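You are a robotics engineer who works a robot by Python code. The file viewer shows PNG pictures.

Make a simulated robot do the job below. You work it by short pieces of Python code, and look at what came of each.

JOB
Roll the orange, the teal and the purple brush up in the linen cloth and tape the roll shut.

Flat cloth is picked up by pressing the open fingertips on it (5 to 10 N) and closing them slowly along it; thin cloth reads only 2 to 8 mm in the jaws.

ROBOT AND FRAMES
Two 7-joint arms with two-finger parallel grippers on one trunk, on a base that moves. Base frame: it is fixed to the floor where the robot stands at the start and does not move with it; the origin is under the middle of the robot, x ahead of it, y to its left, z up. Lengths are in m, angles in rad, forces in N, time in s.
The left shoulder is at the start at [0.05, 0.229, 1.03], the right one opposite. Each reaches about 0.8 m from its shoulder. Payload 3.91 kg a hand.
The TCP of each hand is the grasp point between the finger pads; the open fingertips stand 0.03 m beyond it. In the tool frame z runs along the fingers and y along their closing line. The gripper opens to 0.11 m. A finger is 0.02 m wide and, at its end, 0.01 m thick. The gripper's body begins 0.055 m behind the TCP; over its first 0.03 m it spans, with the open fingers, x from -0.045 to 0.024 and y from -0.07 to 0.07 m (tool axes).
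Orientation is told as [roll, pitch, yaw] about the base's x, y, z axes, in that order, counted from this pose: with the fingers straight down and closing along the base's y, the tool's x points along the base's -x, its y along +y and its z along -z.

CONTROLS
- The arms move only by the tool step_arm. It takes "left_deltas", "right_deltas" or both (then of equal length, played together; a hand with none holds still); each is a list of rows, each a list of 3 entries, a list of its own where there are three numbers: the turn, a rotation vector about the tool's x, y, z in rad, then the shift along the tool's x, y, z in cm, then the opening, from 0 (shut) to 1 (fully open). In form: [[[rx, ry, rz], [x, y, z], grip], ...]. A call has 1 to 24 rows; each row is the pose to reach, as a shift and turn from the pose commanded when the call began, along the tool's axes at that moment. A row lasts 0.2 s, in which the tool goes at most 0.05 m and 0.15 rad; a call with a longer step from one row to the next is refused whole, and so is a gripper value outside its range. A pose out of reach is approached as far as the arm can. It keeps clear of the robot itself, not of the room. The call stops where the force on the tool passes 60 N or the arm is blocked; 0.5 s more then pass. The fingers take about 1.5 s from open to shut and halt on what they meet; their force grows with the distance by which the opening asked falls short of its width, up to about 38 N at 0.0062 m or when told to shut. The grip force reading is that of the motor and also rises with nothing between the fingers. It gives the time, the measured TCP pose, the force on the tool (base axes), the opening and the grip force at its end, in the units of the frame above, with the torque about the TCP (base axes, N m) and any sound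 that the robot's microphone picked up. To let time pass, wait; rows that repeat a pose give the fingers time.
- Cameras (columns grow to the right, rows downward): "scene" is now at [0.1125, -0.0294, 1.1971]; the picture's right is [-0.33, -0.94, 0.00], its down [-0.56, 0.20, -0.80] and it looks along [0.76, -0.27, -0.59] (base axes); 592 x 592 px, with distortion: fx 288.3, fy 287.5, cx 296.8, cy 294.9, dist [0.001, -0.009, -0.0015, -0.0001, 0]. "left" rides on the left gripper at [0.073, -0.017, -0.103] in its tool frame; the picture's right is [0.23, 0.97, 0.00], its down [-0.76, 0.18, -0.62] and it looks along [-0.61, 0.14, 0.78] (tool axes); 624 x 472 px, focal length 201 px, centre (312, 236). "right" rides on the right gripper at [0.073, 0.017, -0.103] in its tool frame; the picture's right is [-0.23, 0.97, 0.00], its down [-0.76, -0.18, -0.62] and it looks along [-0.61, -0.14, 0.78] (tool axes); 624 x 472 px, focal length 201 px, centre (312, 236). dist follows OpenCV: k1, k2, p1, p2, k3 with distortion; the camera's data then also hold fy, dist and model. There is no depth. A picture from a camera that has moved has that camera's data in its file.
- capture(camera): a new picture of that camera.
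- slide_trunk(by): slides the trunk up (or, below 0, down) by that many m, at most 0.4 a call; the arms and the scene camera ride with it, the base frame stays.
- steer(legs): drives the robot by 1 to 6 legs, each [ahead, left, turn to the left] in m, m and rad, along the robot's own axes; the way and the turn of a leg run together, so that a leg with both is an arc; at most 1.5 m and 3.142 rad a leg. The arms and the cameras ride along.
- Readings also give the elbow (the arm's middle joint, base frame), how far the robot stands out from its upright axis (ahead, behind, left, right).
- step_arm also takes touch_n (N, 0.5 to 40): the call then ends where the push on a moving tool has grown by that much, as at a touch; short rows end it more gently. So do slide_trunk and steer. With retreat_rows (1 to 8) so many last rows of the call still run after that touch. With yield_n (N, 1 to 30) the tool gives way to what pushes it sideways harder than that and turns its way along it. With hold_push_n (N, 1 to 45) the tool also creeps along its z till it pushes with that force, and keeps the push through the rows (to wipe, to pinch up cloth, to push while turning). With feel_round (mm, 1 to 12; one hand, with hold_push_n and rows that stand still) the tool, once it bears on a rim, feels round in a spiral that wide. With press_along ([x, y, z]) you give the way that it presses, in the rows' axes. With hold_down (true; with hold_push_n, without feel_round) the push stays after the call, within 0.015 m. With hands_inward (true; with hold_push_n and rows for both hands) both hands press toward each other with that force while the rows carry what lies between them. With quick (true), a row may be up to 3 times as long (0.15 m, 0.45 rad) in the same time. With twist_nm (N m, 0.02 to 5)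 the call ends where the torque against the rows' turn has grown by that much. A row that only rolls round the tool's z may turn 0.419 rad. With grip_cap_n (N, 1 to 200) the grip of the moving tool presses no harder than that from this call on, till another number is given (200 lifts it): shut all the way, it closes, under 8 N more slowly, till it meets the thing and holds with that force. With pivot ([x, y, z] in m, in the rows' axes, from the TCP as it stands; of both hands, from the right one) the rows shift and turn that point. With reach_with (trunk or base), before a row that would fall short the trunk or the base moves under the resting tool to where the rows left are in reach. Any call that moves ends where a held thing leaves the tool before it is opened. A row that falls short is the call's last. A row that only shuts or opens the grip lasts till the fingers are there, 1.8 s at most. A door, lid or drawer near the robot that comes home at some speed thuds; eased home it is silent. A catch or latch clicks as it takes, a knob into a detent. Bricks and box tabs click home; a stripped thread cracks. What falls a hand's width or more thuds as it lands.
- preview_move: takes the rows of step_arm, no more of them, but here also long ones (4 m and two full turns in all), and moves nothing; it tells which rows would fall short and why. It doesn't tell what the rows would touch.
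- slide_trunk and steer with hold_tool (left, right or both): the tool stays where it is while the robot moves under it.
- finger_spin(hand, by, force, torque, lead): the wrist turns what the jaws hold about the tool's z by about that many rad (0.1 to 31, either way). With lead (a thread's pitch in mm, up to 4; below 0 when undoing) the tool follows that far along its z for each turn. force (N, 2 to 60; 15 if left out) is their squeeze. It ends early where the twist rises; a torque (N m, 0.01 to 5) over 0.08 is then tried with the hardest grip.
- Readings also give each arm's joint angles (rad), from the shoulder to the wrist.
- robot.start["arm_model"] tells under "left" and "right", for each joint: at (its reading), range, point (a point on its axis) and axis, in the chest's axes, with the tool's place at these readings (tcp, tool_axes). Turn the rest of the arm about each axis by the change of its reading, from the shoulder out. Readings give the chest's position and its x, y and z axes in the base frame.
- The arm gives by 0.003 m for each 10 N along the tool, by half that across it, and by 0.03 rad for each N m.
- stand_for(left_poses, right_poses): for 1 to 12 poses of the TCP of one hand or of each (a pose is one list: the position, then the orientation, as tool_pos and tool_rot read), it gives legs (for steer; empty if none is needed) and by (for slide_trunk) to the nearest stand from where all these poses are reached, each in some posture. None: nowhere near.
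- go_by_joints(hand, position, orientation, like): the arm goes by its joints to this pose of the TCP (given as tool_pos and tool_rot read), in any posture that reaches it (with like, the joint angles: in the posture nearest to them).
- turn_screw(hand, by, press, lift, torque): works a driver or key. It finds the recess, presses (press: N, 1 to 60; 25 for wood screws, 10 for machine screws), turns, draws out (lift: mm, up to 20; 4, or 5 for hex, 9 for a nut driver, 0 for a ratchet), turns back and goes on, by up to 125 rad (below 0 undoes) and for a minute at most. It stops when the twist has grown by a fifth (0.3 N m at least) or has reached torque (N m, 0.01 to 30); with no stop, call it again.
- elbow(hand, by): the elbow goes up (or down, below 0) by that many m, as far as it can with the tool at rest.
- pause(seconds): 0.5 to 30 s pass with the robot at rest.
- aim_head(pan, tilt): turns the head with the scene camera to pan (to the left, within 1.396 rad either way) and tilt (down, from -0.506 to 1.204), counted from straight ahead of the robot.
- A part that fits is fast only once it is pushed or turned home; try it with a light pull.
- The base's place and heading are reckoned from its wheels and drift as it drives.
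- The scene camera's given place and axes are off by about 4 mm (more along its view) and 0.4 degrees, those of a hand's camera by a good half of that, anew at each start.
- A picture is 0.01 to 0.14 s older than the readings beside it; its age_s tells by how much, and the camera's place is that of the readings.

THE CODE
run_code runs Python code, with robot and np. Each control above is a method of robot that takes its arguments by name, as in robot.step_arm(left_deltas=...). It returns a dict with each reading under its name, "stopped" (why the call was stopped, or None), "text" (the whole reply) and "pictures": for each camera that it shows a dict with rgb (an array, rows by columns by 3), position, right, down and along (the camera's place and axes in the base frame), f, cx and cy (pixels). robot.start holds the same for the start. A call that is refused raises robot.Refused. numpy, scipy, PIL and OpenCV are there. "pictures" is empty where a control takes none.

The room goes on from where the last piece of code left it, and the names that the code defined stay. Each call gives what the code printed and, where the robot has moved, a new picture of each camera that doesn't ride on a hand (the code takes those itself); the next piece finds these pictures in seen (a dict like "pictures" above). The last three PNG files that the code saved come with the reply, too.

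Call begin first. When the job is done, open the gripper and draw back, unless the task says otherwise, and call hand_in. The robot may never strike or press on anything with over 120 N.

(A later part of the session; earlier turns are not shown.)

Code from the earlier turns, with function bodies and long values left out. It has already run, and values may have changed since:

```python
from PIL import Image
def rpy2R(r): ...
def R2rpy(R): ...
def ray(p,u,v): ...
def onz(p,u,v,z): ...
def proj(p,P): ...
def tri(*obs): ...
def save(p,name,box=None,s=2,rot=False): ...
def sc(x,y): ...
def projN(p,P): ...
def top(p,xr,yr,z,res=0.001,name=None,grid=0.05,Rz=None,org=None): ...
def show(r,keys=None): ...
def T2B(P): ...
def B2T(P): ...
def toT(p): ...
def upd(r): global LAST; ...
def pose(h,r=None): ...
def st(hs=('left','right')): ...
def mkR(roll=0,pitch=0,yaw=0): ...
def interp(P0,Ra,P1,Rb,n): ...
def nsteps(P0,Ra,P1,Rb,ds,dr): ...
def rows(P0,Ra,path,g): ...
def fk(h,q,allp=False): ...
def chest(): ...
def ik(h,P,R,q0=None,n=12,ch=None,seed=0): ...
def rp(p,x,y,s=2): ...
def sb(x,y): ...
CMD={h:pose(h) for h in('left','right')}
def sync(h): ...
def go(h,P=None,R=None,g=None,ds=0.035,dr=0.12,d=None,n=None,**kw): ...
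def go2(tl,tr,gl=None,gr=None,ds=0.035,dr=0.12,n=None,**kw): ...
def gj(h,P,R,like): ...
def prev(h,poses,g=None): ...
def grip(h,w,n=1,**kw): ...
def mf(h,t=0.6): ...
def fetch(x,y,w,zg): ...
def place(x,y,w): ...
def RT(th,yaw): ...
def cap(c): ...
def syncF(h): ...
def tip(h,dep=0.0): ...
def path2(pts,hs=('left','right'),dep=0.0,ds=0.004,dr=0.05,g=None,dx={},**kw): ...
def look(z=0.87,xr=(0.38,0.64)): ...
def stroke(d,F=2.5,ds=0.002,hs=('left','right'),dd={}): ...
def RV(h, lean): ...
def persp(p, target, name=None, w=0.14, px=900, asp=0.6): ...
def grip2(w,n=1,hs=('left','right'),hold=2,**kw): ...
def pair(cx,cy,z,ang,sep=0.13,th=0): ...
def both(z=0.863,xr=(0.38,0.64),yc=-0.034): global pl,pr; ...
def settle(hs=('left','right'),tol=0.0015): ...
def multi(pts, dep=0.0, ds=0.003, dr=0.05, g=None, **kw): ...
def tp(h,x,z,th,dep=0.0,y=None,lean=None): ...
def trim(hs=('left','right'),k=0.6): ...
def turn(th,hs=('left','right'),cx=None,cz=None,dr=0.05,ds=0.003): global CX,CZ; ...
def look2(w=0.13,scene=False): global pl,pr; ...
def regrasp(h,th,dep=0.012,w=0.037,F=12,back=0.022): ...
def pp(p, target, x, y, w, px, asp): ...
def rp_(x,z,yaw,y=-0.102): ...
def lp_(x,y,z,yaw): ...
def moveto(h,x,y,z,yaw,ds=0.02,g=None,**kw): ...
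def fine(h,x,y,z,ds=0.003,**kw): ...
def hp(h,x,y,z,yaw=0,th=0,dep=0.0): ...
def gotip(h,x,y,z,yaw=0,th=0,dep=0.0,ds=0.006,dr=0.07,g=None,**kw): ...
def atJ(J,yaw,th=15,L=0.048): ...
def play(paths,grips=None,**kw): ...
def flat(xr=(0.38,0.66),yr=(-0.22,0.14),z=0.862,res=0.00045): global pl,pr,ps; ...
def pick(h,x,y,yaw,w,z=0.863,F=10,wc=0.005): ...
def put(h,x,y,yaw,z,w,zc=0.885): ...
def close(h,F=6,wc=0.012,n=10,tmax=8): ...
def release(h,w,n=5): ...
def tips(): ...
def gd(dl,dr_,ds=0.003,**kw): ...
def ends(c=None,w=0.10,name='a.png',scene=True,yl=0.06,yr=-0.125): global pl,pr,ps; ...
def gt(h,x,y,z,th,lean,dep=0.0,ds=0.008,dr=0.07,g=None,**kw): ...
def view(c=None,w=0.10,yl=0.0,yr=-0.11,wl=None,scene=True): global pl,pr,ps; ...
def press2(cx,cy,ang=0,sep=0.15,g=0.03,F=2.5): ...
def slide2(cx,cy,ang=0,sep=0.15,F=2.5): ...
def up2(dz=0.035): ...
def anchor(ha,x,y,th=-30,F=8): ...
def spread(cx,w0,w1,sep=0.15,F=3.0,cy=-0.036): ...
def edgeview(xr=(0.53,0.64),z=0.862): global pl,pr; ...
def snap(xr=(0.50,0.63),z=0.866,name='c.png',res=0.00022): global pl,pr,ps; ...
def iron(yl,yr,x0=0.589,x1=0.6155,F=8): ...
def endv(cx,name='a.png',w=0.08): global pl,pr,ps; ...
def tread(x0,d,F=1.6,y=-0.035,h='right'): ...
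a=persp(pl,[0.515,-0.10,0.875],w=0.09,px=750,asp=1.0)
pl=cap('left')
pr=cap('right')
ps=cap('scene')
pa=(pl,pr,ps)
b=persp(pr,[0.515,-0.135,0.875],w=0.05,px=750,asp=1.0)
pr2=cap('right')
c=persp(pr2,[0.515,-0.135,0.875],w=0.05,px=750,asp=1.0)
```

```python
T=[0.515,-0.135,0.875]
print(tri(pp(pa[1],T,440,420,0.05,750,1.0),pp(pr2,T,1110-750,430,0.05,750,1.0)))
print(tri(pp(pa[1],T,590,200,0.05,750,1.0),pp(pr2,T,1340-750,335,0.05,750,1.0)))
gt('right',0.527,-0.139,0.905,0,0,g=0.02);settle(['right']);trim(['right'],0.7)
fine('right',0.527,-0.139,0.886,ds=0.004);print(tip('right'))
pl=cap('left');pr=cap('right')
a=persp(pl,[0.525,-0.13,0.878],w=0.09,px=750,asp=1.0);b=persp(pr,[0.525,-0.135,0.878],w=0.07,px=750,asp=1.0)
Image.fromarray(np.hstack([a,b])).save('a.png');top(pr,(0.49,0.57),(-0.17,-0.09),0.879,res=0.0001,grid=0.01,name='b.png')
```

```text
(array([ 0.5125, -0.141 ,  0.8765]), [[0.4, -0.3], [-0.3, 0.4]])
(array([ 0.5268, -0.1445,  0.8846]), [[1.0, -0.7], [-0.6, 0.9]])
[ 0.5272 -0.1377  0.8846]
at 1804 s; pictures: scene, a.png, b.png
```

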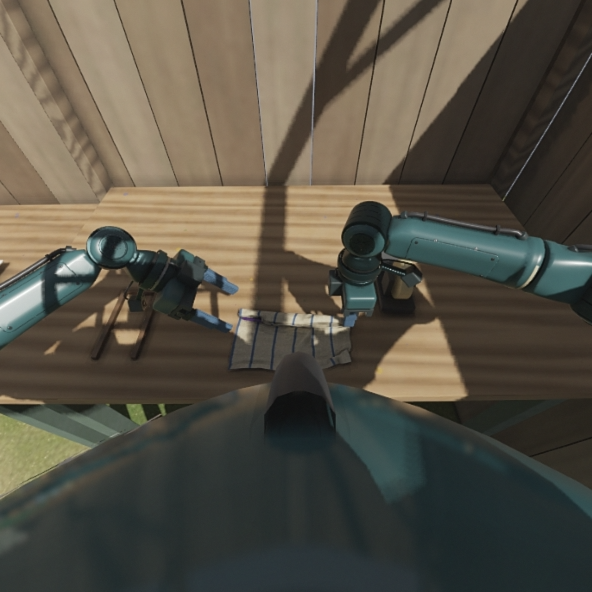

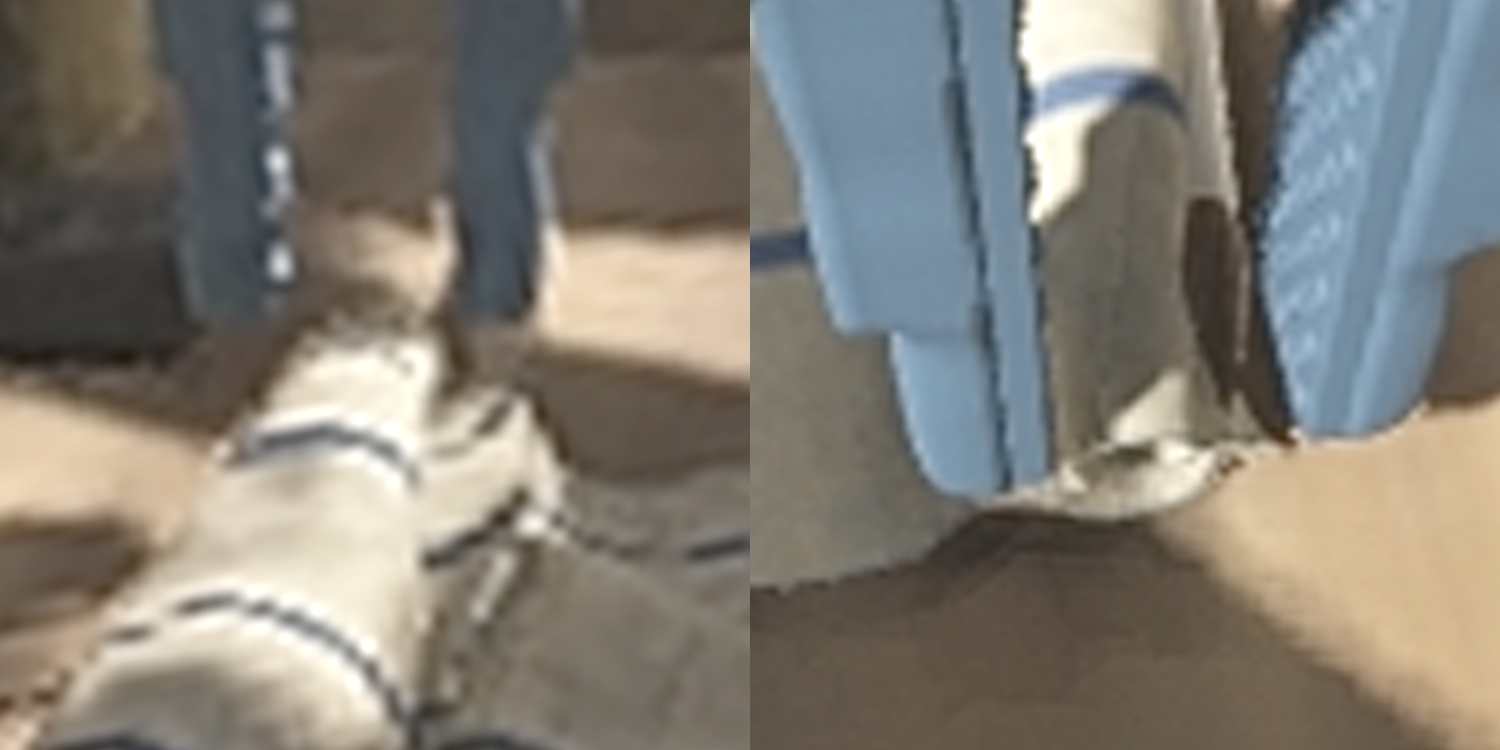

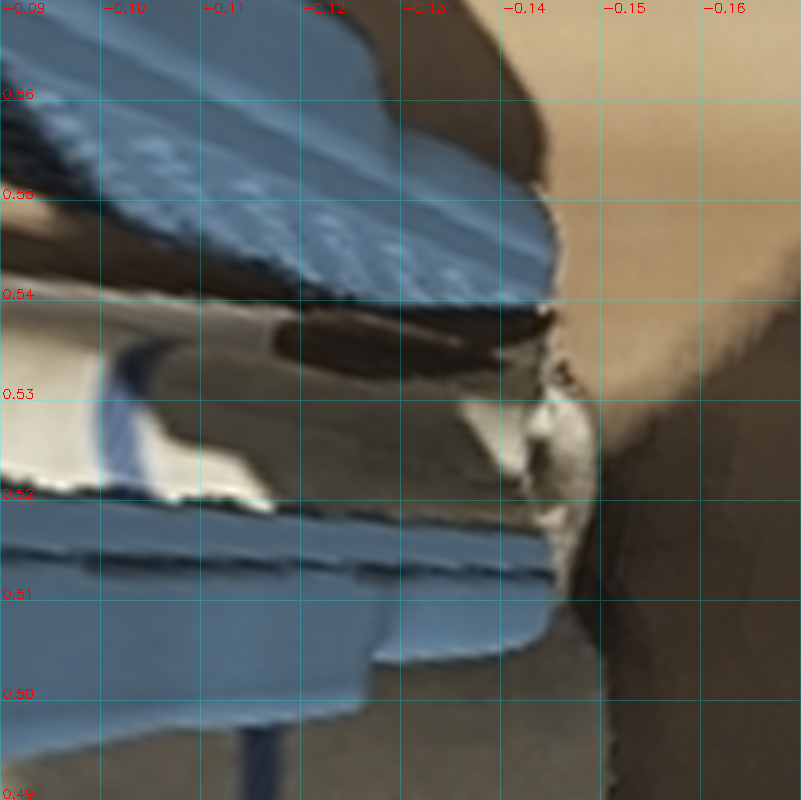

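```python
fine('right',0.5255,-0.143,0.8775,ds=0.002,touch_n=1.5);print(tip('right'))
grip('right',0.0,n=10,grip_cap_n=15);settle(['right']);st(['right'])
go('right',d=[0.004,0,0.012],ds=0.002);st(['right'])
def rv(T,w=0.10,name='a.png'):
    global pl,pr,ps
    pl=cap('left');pr=cap('right');ps=cap('scene')
    a=persp(pl,T,w=w*1.3,px=700,asp=1.0);b=persp(pr,T,w=w,px=700,asp=1.0)
    c=top(ps,(0.46,0.62),(-0.20,0.115),0.868,res=0.000225,grid=0.02)[:,:1400]
    Image.fromarray(np.vstack([np.hstack([a,b]),c])).save(name)
rv([0.525,-0.11,0.876])
```

```text
[ 0.5254 -0.1451  0.879 ]
right pos [ 0.5256 -0.145   0.9089] rpy [0.009 0.004 1.566] F [0.5 0.4 0.8] M [-0.03  0.04 -0.02] open 0.0021 gf 16.0
  t 1814.6 stopped None
right pos [ 0.5302 -0.1443  0.9206] rpy [0.005 0.003 1.568] F [-0.1  0.6  0.1] M [ 0.03  0.03 -0.03] open 0.0021 gf 15.8
  t 1816.3 stopped None
at 1816 s; pictures: scene, a.png
```

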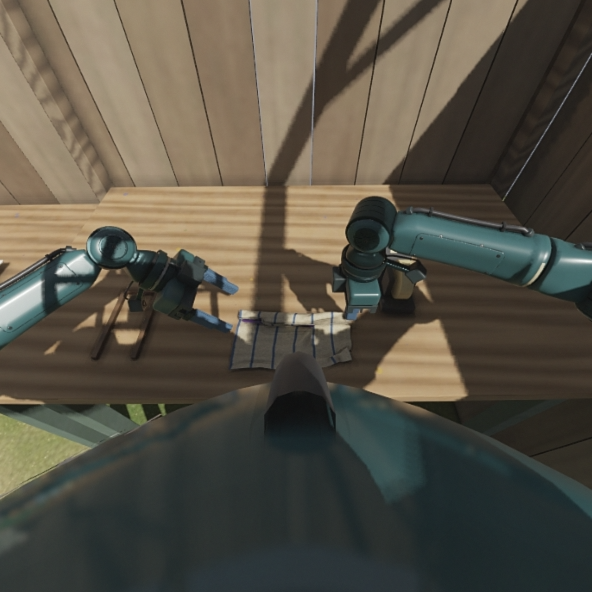

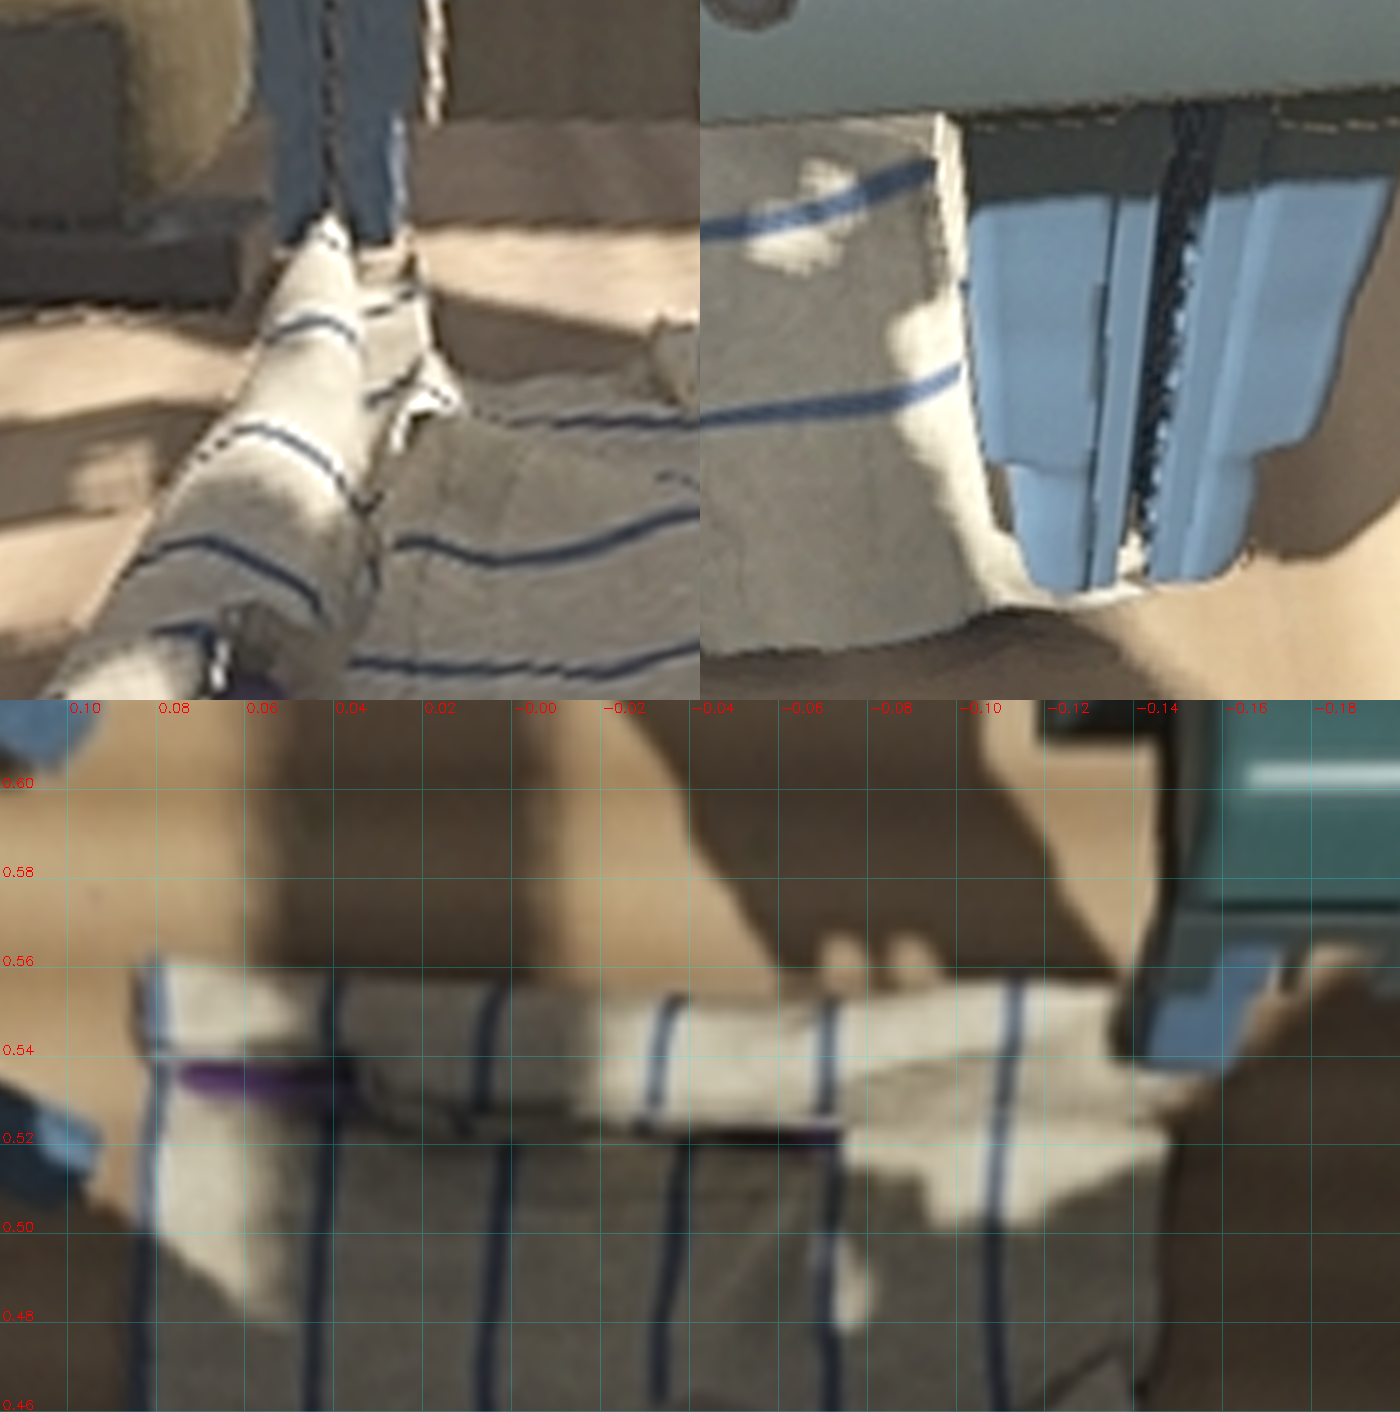

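```python
gt('right',0.545,-0.142,0.900,15,0,ds=0.002,dr=0.04);st(['right'])
gt('right',0.565,-0.140,0.895,32,0,ds=0.002,dr=0.04);st(['right'])
rv([0.54,-0.10,0.876],w=0.14)
```

```text
right pos [ 0.553  -0.142   0.9303] rpy [0.264 0.005 1.571] F [-0.6  0.2 -0.8] M [ 0.04  0.02 -0.02] open 0.0021 gf 16.5
  t 1818.8 stopped None
right pos [ 0.5808 -0.1391  0.9194] rpy [0.566 0.003 1.572] F [ 0.6  0.5 -0.2] M [-0.03 -0.02  0.02] open 0.002 gf 16.4
  t 1821.3 stopped None
at 1821 s; pictures: scene, a.png
```

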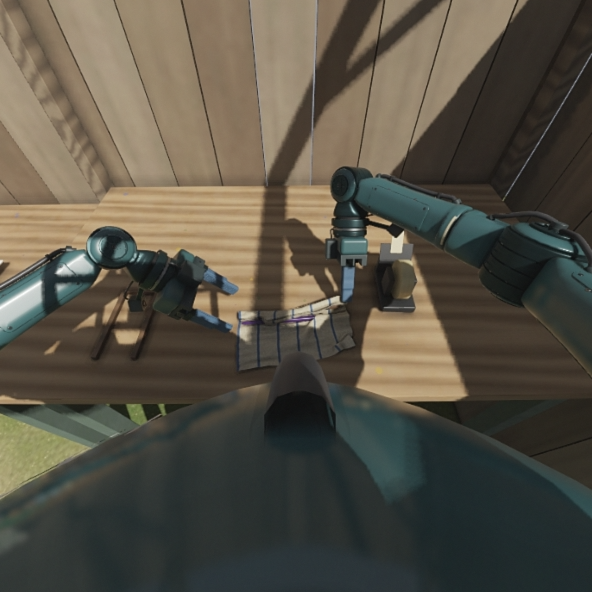

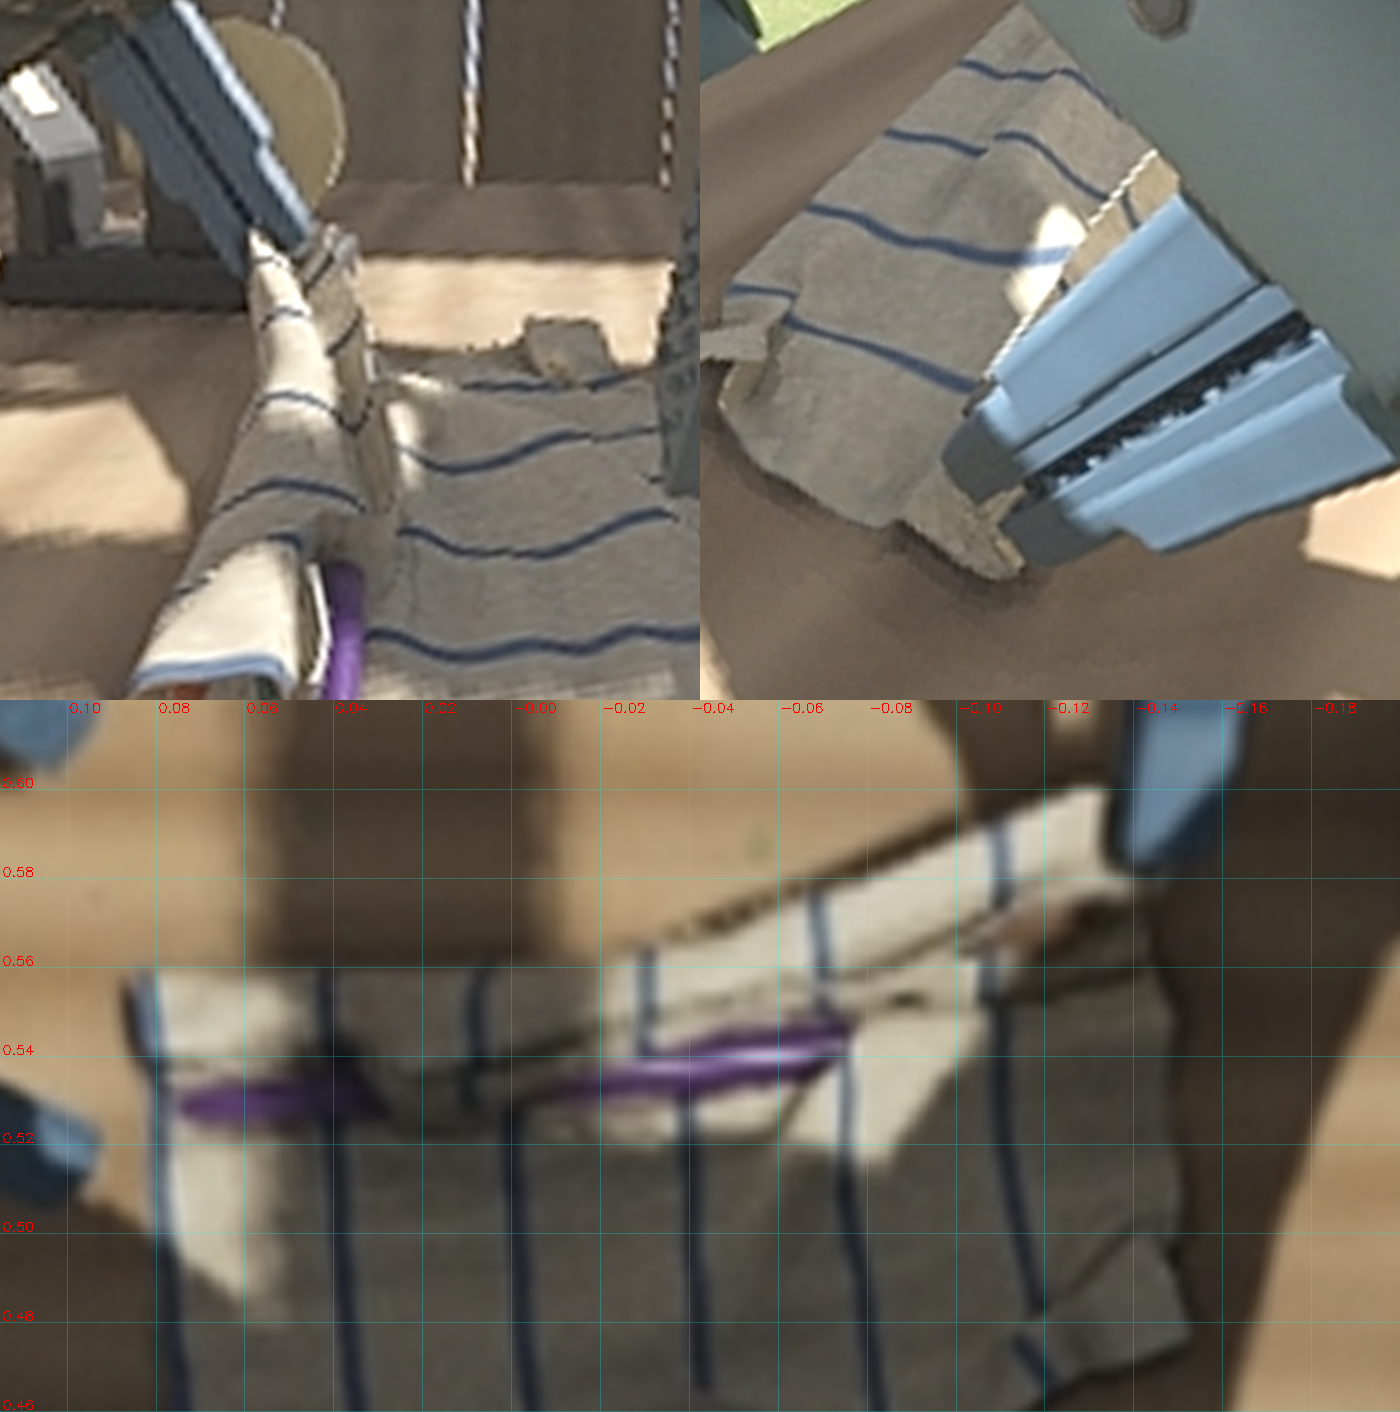

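```python
T=[0.54,-0.10,0.876]
u,v=proj(ps,[0.5525,-0.072,0.868])
print(tri(pp(pl,T,378,395,0.182,700,1.0),(ps,u,v)))
u,v=proj(ps,[0.568,-0.107,0.868])
print(tri(pp(pl,T,362,320,0.182,700,1.0),(ps,u,v)))
pl0=pl
gt('left',0.50,0.03,0.93,-20,10,g=0.016,dr=0.09)
gt('left',0.512,-0.055,0.912,-50,0,dr=0.07)
pl=cap('left');persp(pl,[0.545,-0.04,0.88],w=0.16,px=1200,asp=0.6,name='a.png');print(tip('left'))
```

```text
(array([ 0.537 , -0.0703,  0.877 ]), [[3.5, 3.7], [-0.4, 3.7]])
(array([ 0.5435, -0.103 ,  0.8882]), [[3.2, 3.5], [-0.3, 3.9]])
[ 0.5121 -0.0542  0.9089]
at 1826 s; pictures: scene, a.png
```

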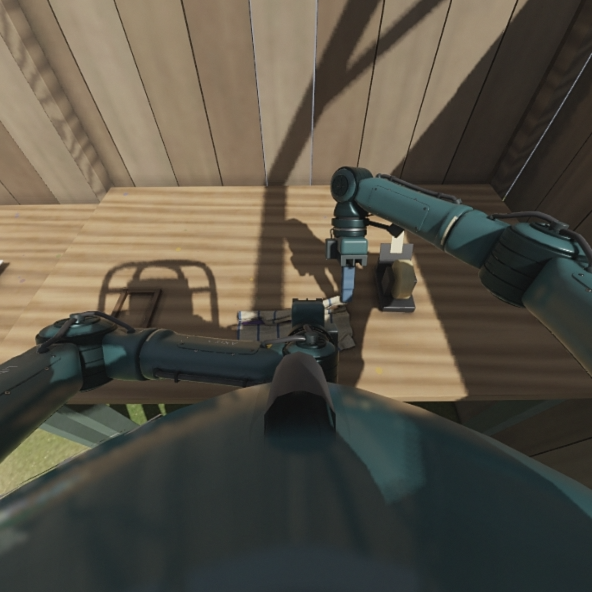

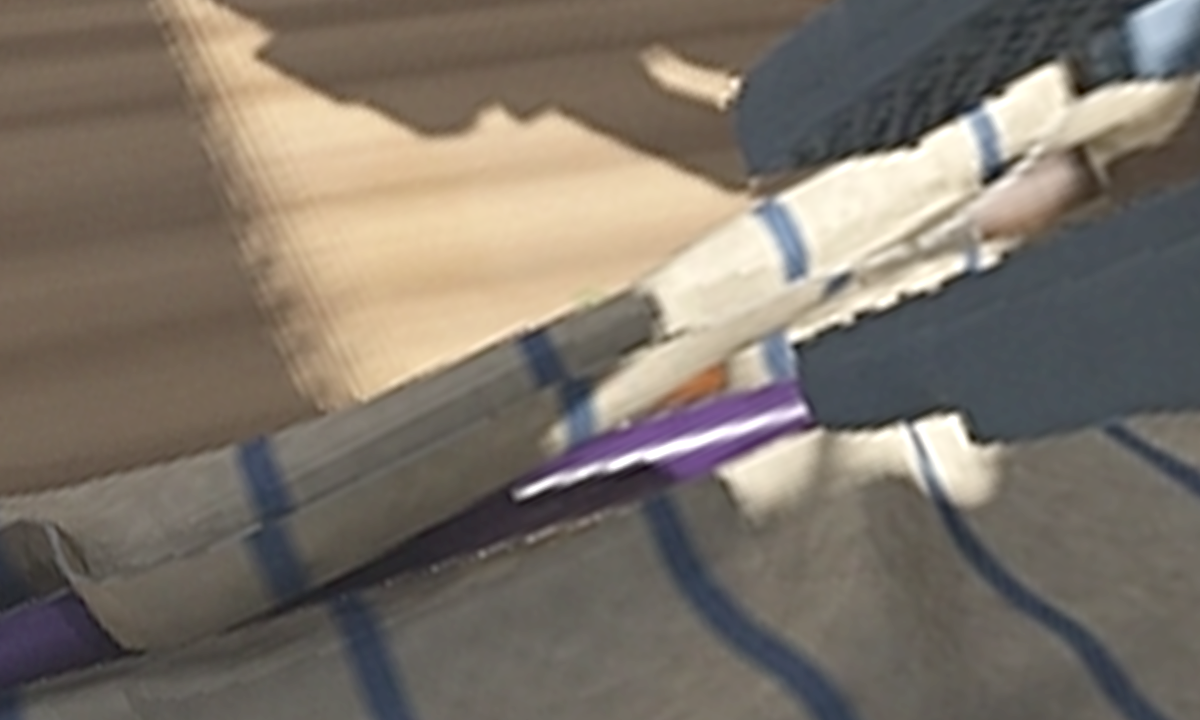

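```python
T2=[0.545,-0.04,0.88]
A=tri(pp(pl0,T,378,395,0.182,700,1.0),pp(pl,T2,848,277,0.16,1200,0.6));print(A)
print(tri(pp(pl0,T,345,432,0.182,700,1.0),pp(pl,T2,800,282,0.16,1200,0.6)))
print(tri(pp(pl0,T,378,395,0.182,700,1.0),pp(pl,T2,848,277,0.16,1200,0.6),(ps,*proj(ps,[0.5525,-0.072,0.868]))))
```

```text
(array([ 0.5349, -0.0712,  0.8808]), [[1.6, 6.0], [-8.9, -4.9]])
(array([ 0.5432, -0.0688,  0.874 ]), [[1.8, 7.2], [-10.2, -5.9]])
(array([ 0.5373, -0.0713,  0.8818]), [[3.0, 7.0], [-6.4, -4.9], [0.2, 2.3]])
at 1826 s; pictures: none, as the robot has not moved
```

```python
go('right',d=[-0.003,0,0.012],ds=0.002)
gt('left',0.522,-0.078,0.903,-58,0,ds=0.004,g=0.018)
def two(T,w=0.12,name='a.png'):
    global pl,pr,ps
    pl=cap('left');pr=cap('right')
    a=persp(pl,T,w=w,px=750,asp=1.0);b=persp(pr,T,w=w,px=750,asp=1.0)
    Image.fromarray(np.hstack([a,b])).save(name)
two([0.54,-0.08,0.888]);print(tips())
```

```text
{'left': array([ 0.5209, -0.0774,  0.9012]), 'right': array([ 0.5628, -0.1388,  0.9055])}
at 1830 s; pictures: scene, a.png
```

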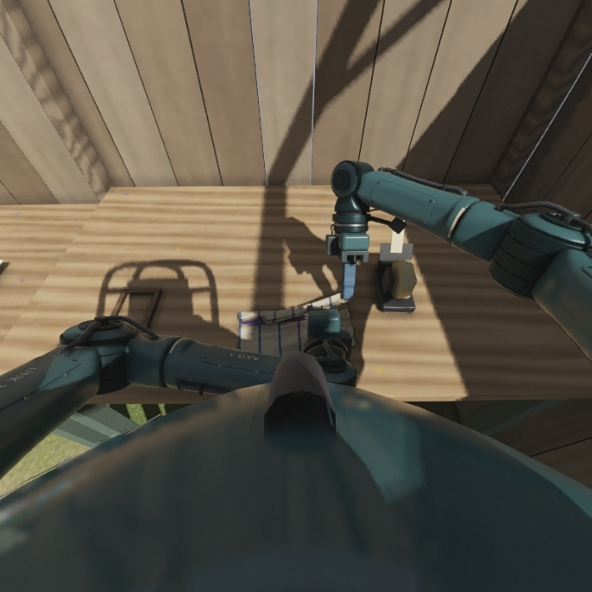

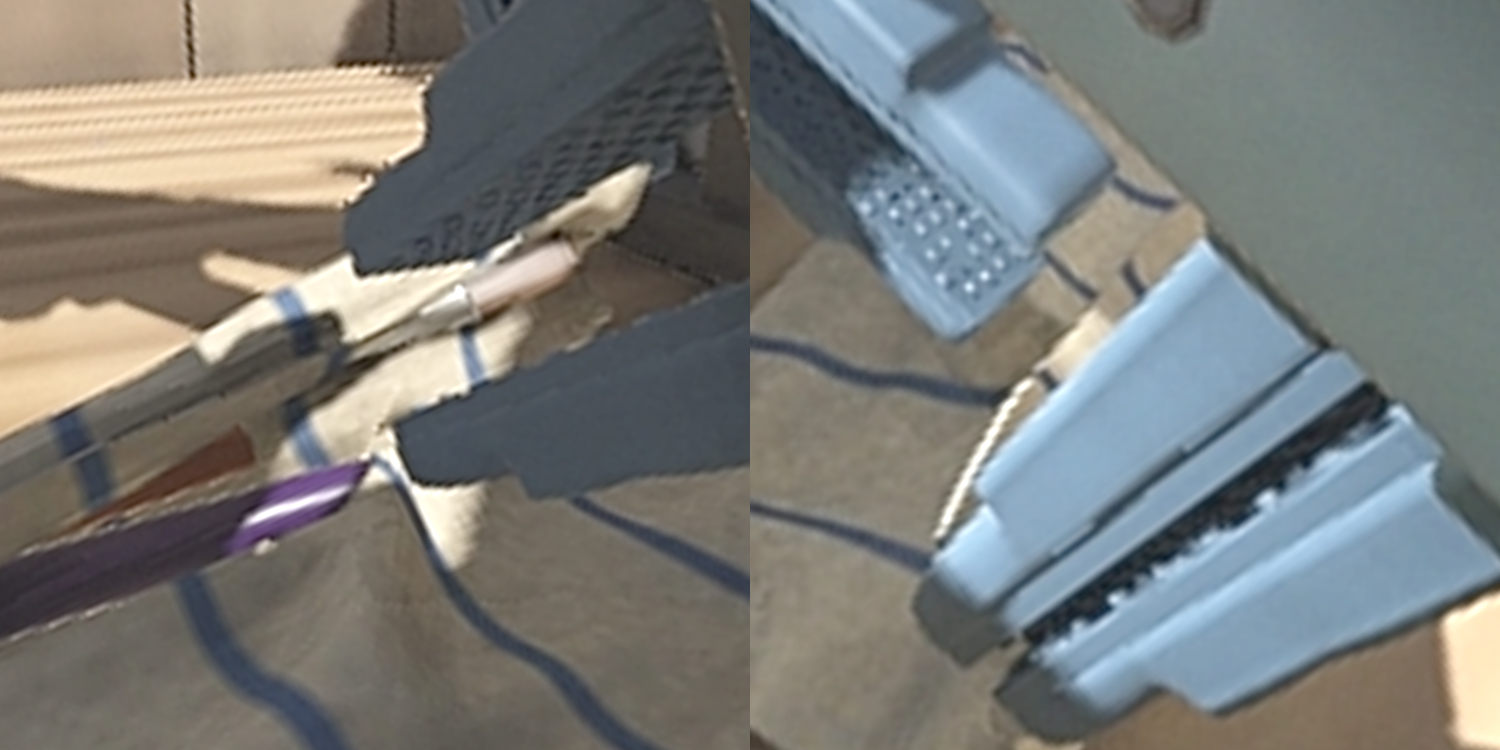

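```python
fine('left',0.541,-0.077,0.8885,ds=0.002,touch_n=1.5)
two([0.545,-0.08,0.888],w=0.10);print(tips())
```

```text
{'left': array([ 0.5423, -0.0782,  0.8889]), 'right': array([ 0.5628, -0.1388,  0.9054])}
at 1833 s; pictures: scene, a.png
```

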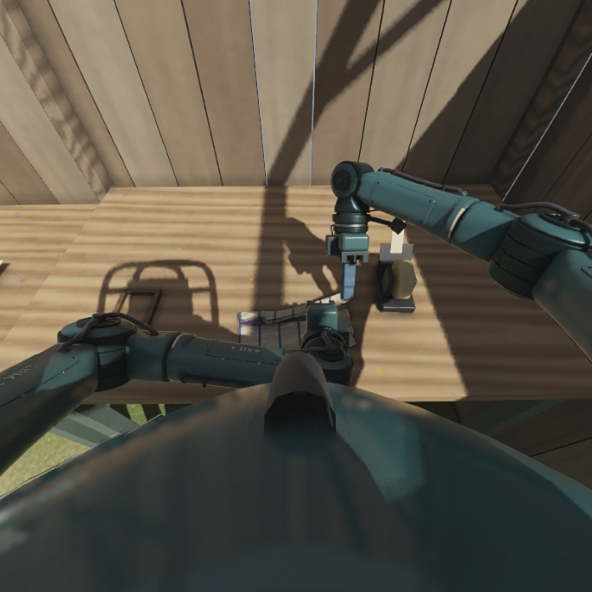

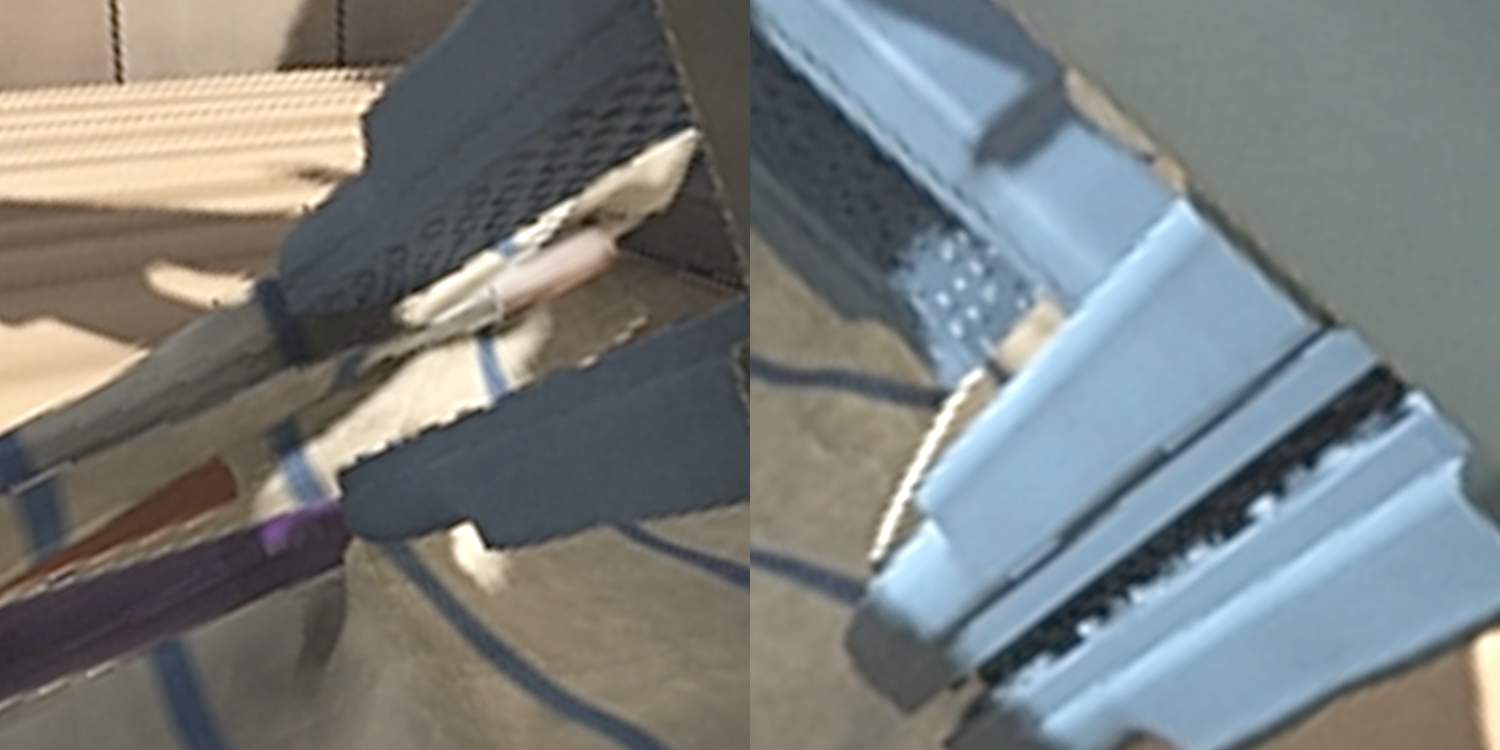

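```python
grip('left',0.0,n=10,grip_cap_n=15);settle(['left']);st()
two([0.545,-0.08,0.888],w=0.10);print(tips())
```

```text
left pos [ 0.5171 -0.0782  0.9053] rpy [ 1.012e+00 -1.000e-03 -1.574e+00] F [-0.6  0.7  1.2] M [-0.02 -0.01  0.  ] open 0.0019 gf 15.4
right pos [ 0.5788 -0.1388  0.9309] rpy [0.563 0.002 1.571] F [0.8 0.1 0.8] M [ 0.01 -0.03  0.01] open 0.002 gf 16.0
  t 1846.8 stopped None
{'left': array([ 0.5425, -0.0783,  0.8894]), 'right': array([ 0.5628, -0.1388,  0.9055])}
at 1847 s; pictures: scene, a.png
```

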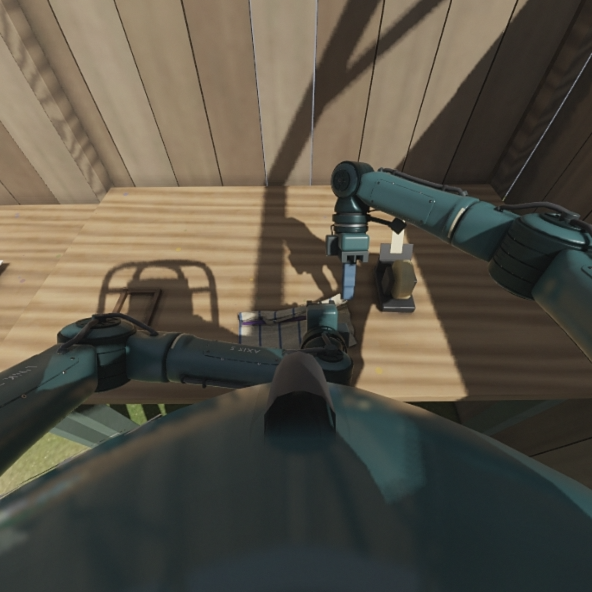

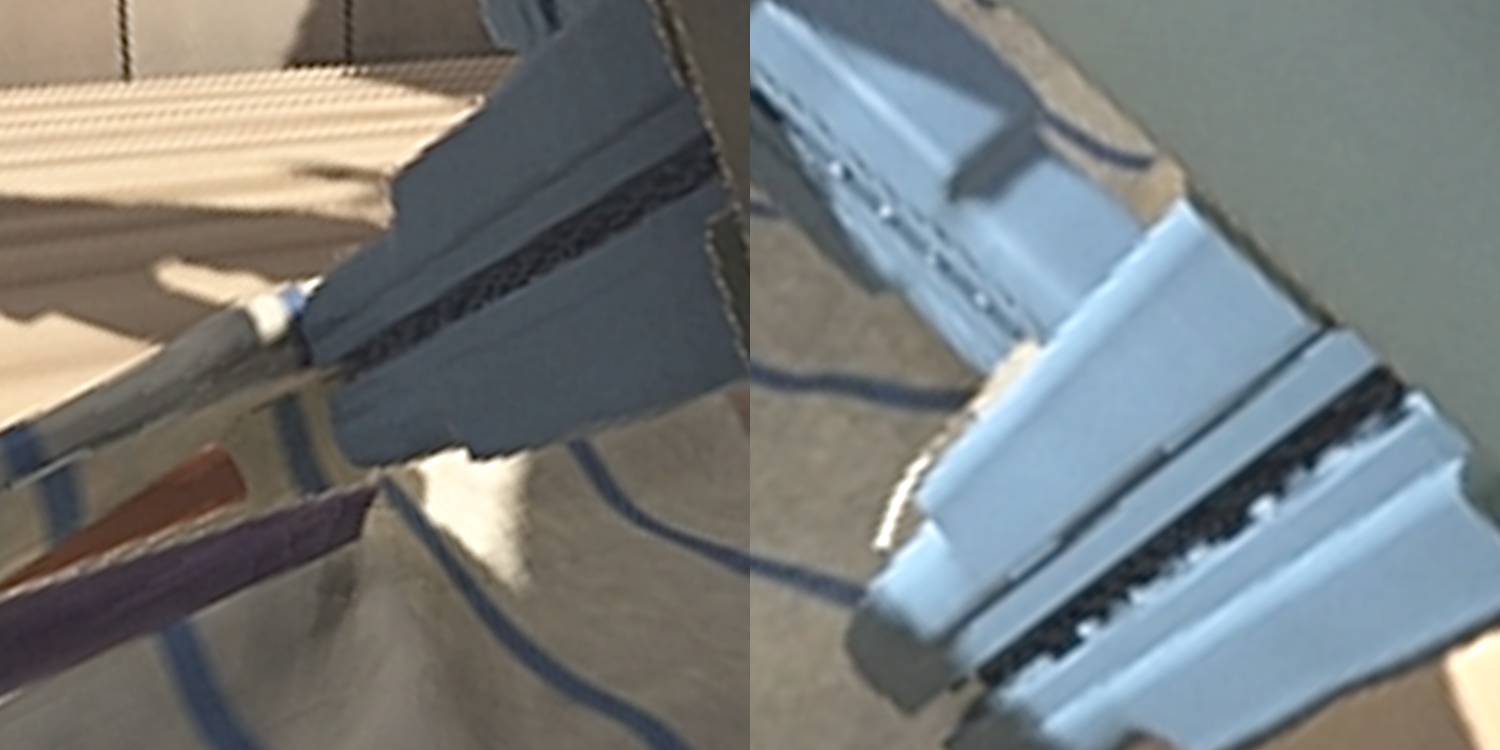

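```python
release('right',0.02,n=5)
go('right',d=-0.03*CMD['right'][1][:,2]+[0,-0.005,0],ds=0.005)
gt('right',0.50,-0.19,0.96,0,0,ds=0.012,dr=0.08)
gt('left',0.552,-0.078,0.902,-30,0,ds=0.002,dr=0.05)
gt('left',0.575,-0.076,0.900,5,0,ds=0.002,dr=0.05)
gt('left',0.596,-0.074,0.882,28,0,ds=0.002,dr=0.05);st(['left'])
flat(xr=(0.40,0.66),yr=(-0.20,0.12),z=0.866,res=0.0004)
```

```text
OFF left [-0.0051  0.0002  0.0025] 0.066
left pos [ 0.6049 -0.0738  0.911 ] rpy [-0.423  0.    -1.573] F [-1.1  1.2  0.2] M [ 0.03 -0.03  0.03] open 0.0019 gf 15.6
  t 1861.0 stopped None
at 1861 s; pictures: scene, a.png, b.png
```

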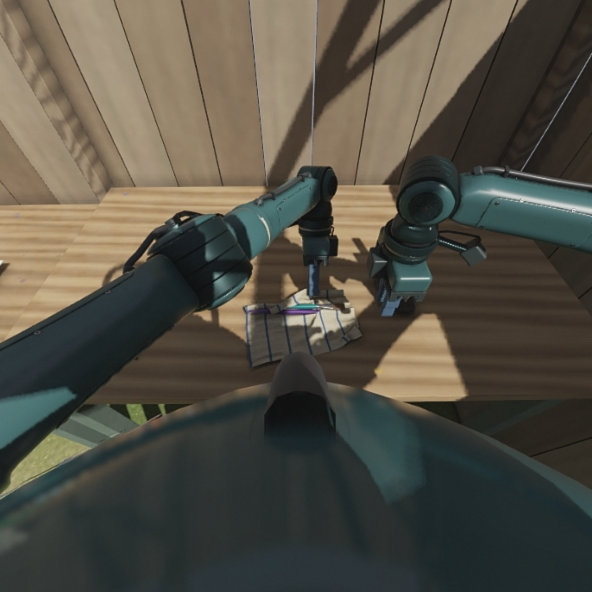

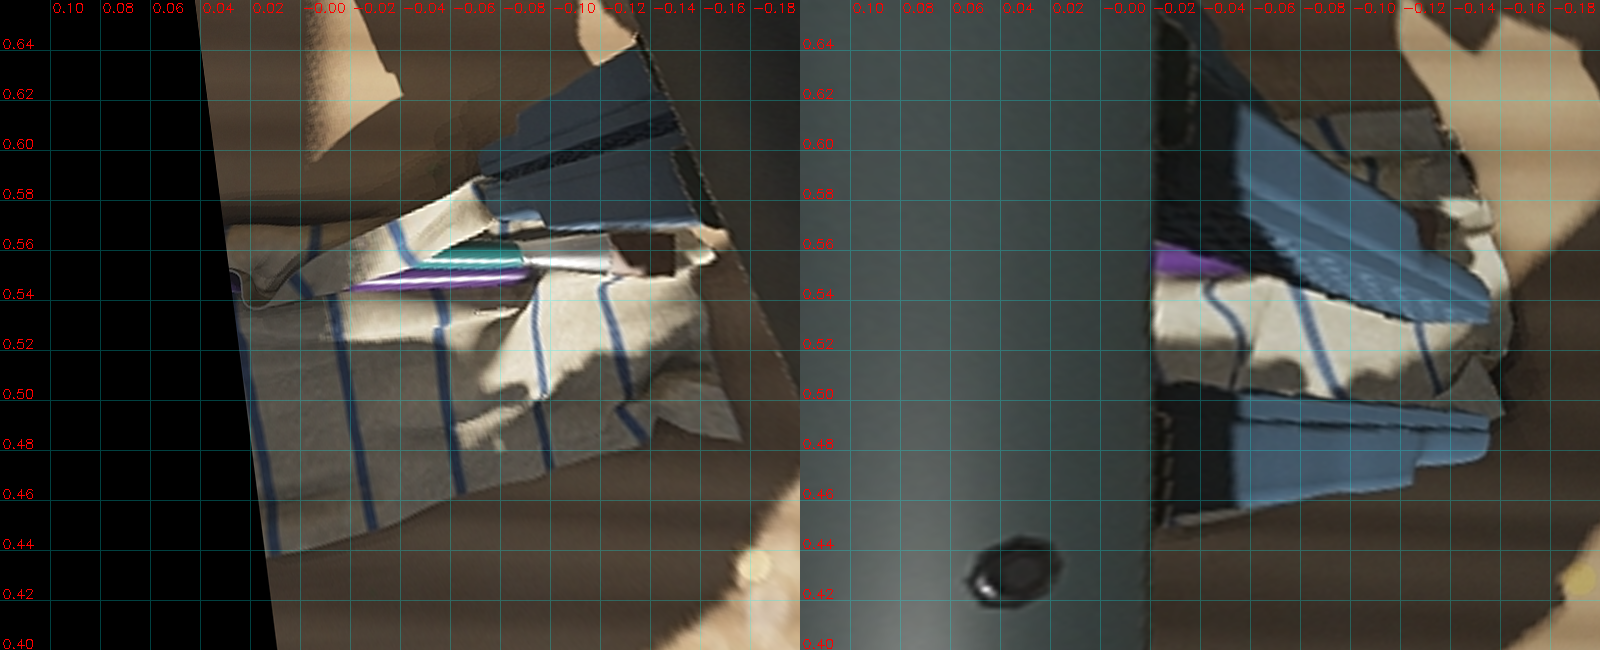

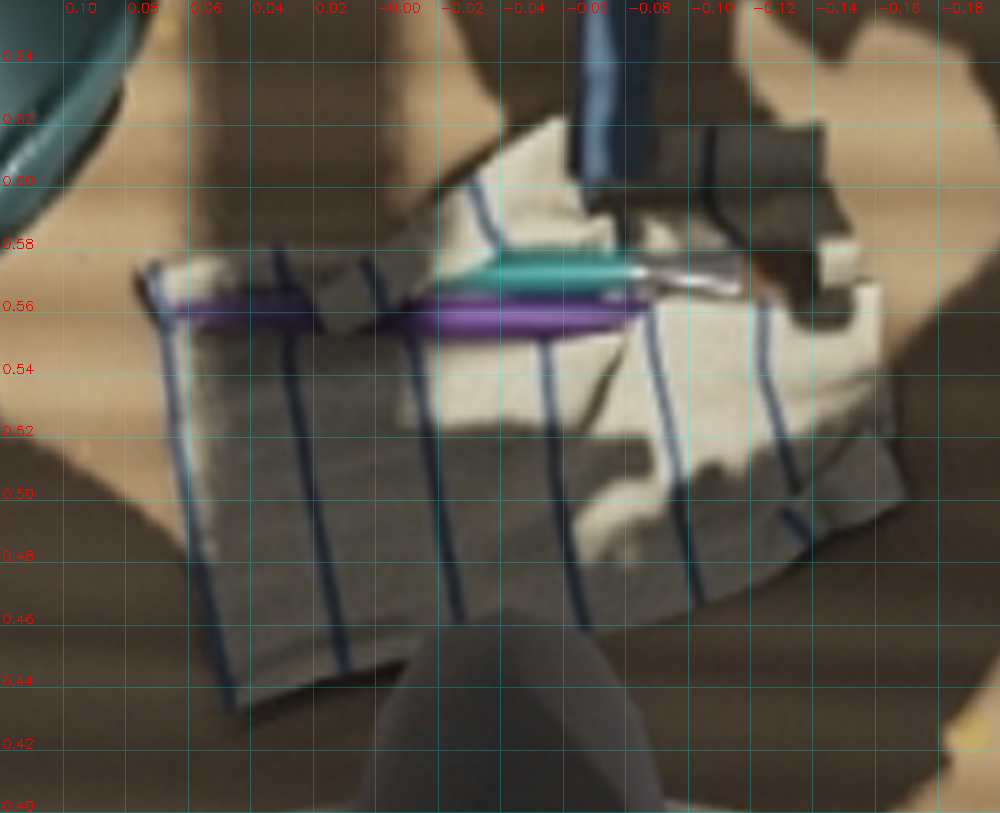

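```python
sync('left');release('left',0.014,n=5)
gt('left',0.60,-0.07,0.915,10,0,ds=0.004)
go2(tp('left',0.555,0.925,0,y=0.0),tp('right',0.555,0.925,0,y=-0.115),ds=0.012,dr=0.09,gl=0.09/0.11,gr=0.09/0.11,grip_cap_n=200);settle()
def snap2(xr=(0.50,0.63),z=0.868,name='a.png',yl=(-0.07,0.09),yr=(-0.18,-0.02),res=0.0002):
    global pl,pr,ps
    pl=cap('left');pr=cap('right');ps=cap('scene')
    Image.fromarray(np.hstack([top(pl,xr,yl,z,res=res,grid=0.01),top(pr,xr,yr,z,res=res,grid=0.01)])).save(name)
snap2();top(ps,(0.42,0.64),(-0.2,0.1),0.866,res=0.0003,grid=0.02,name='b.png')
```

```text
at 1868 s; pictures: scene, a.png, b.png
```

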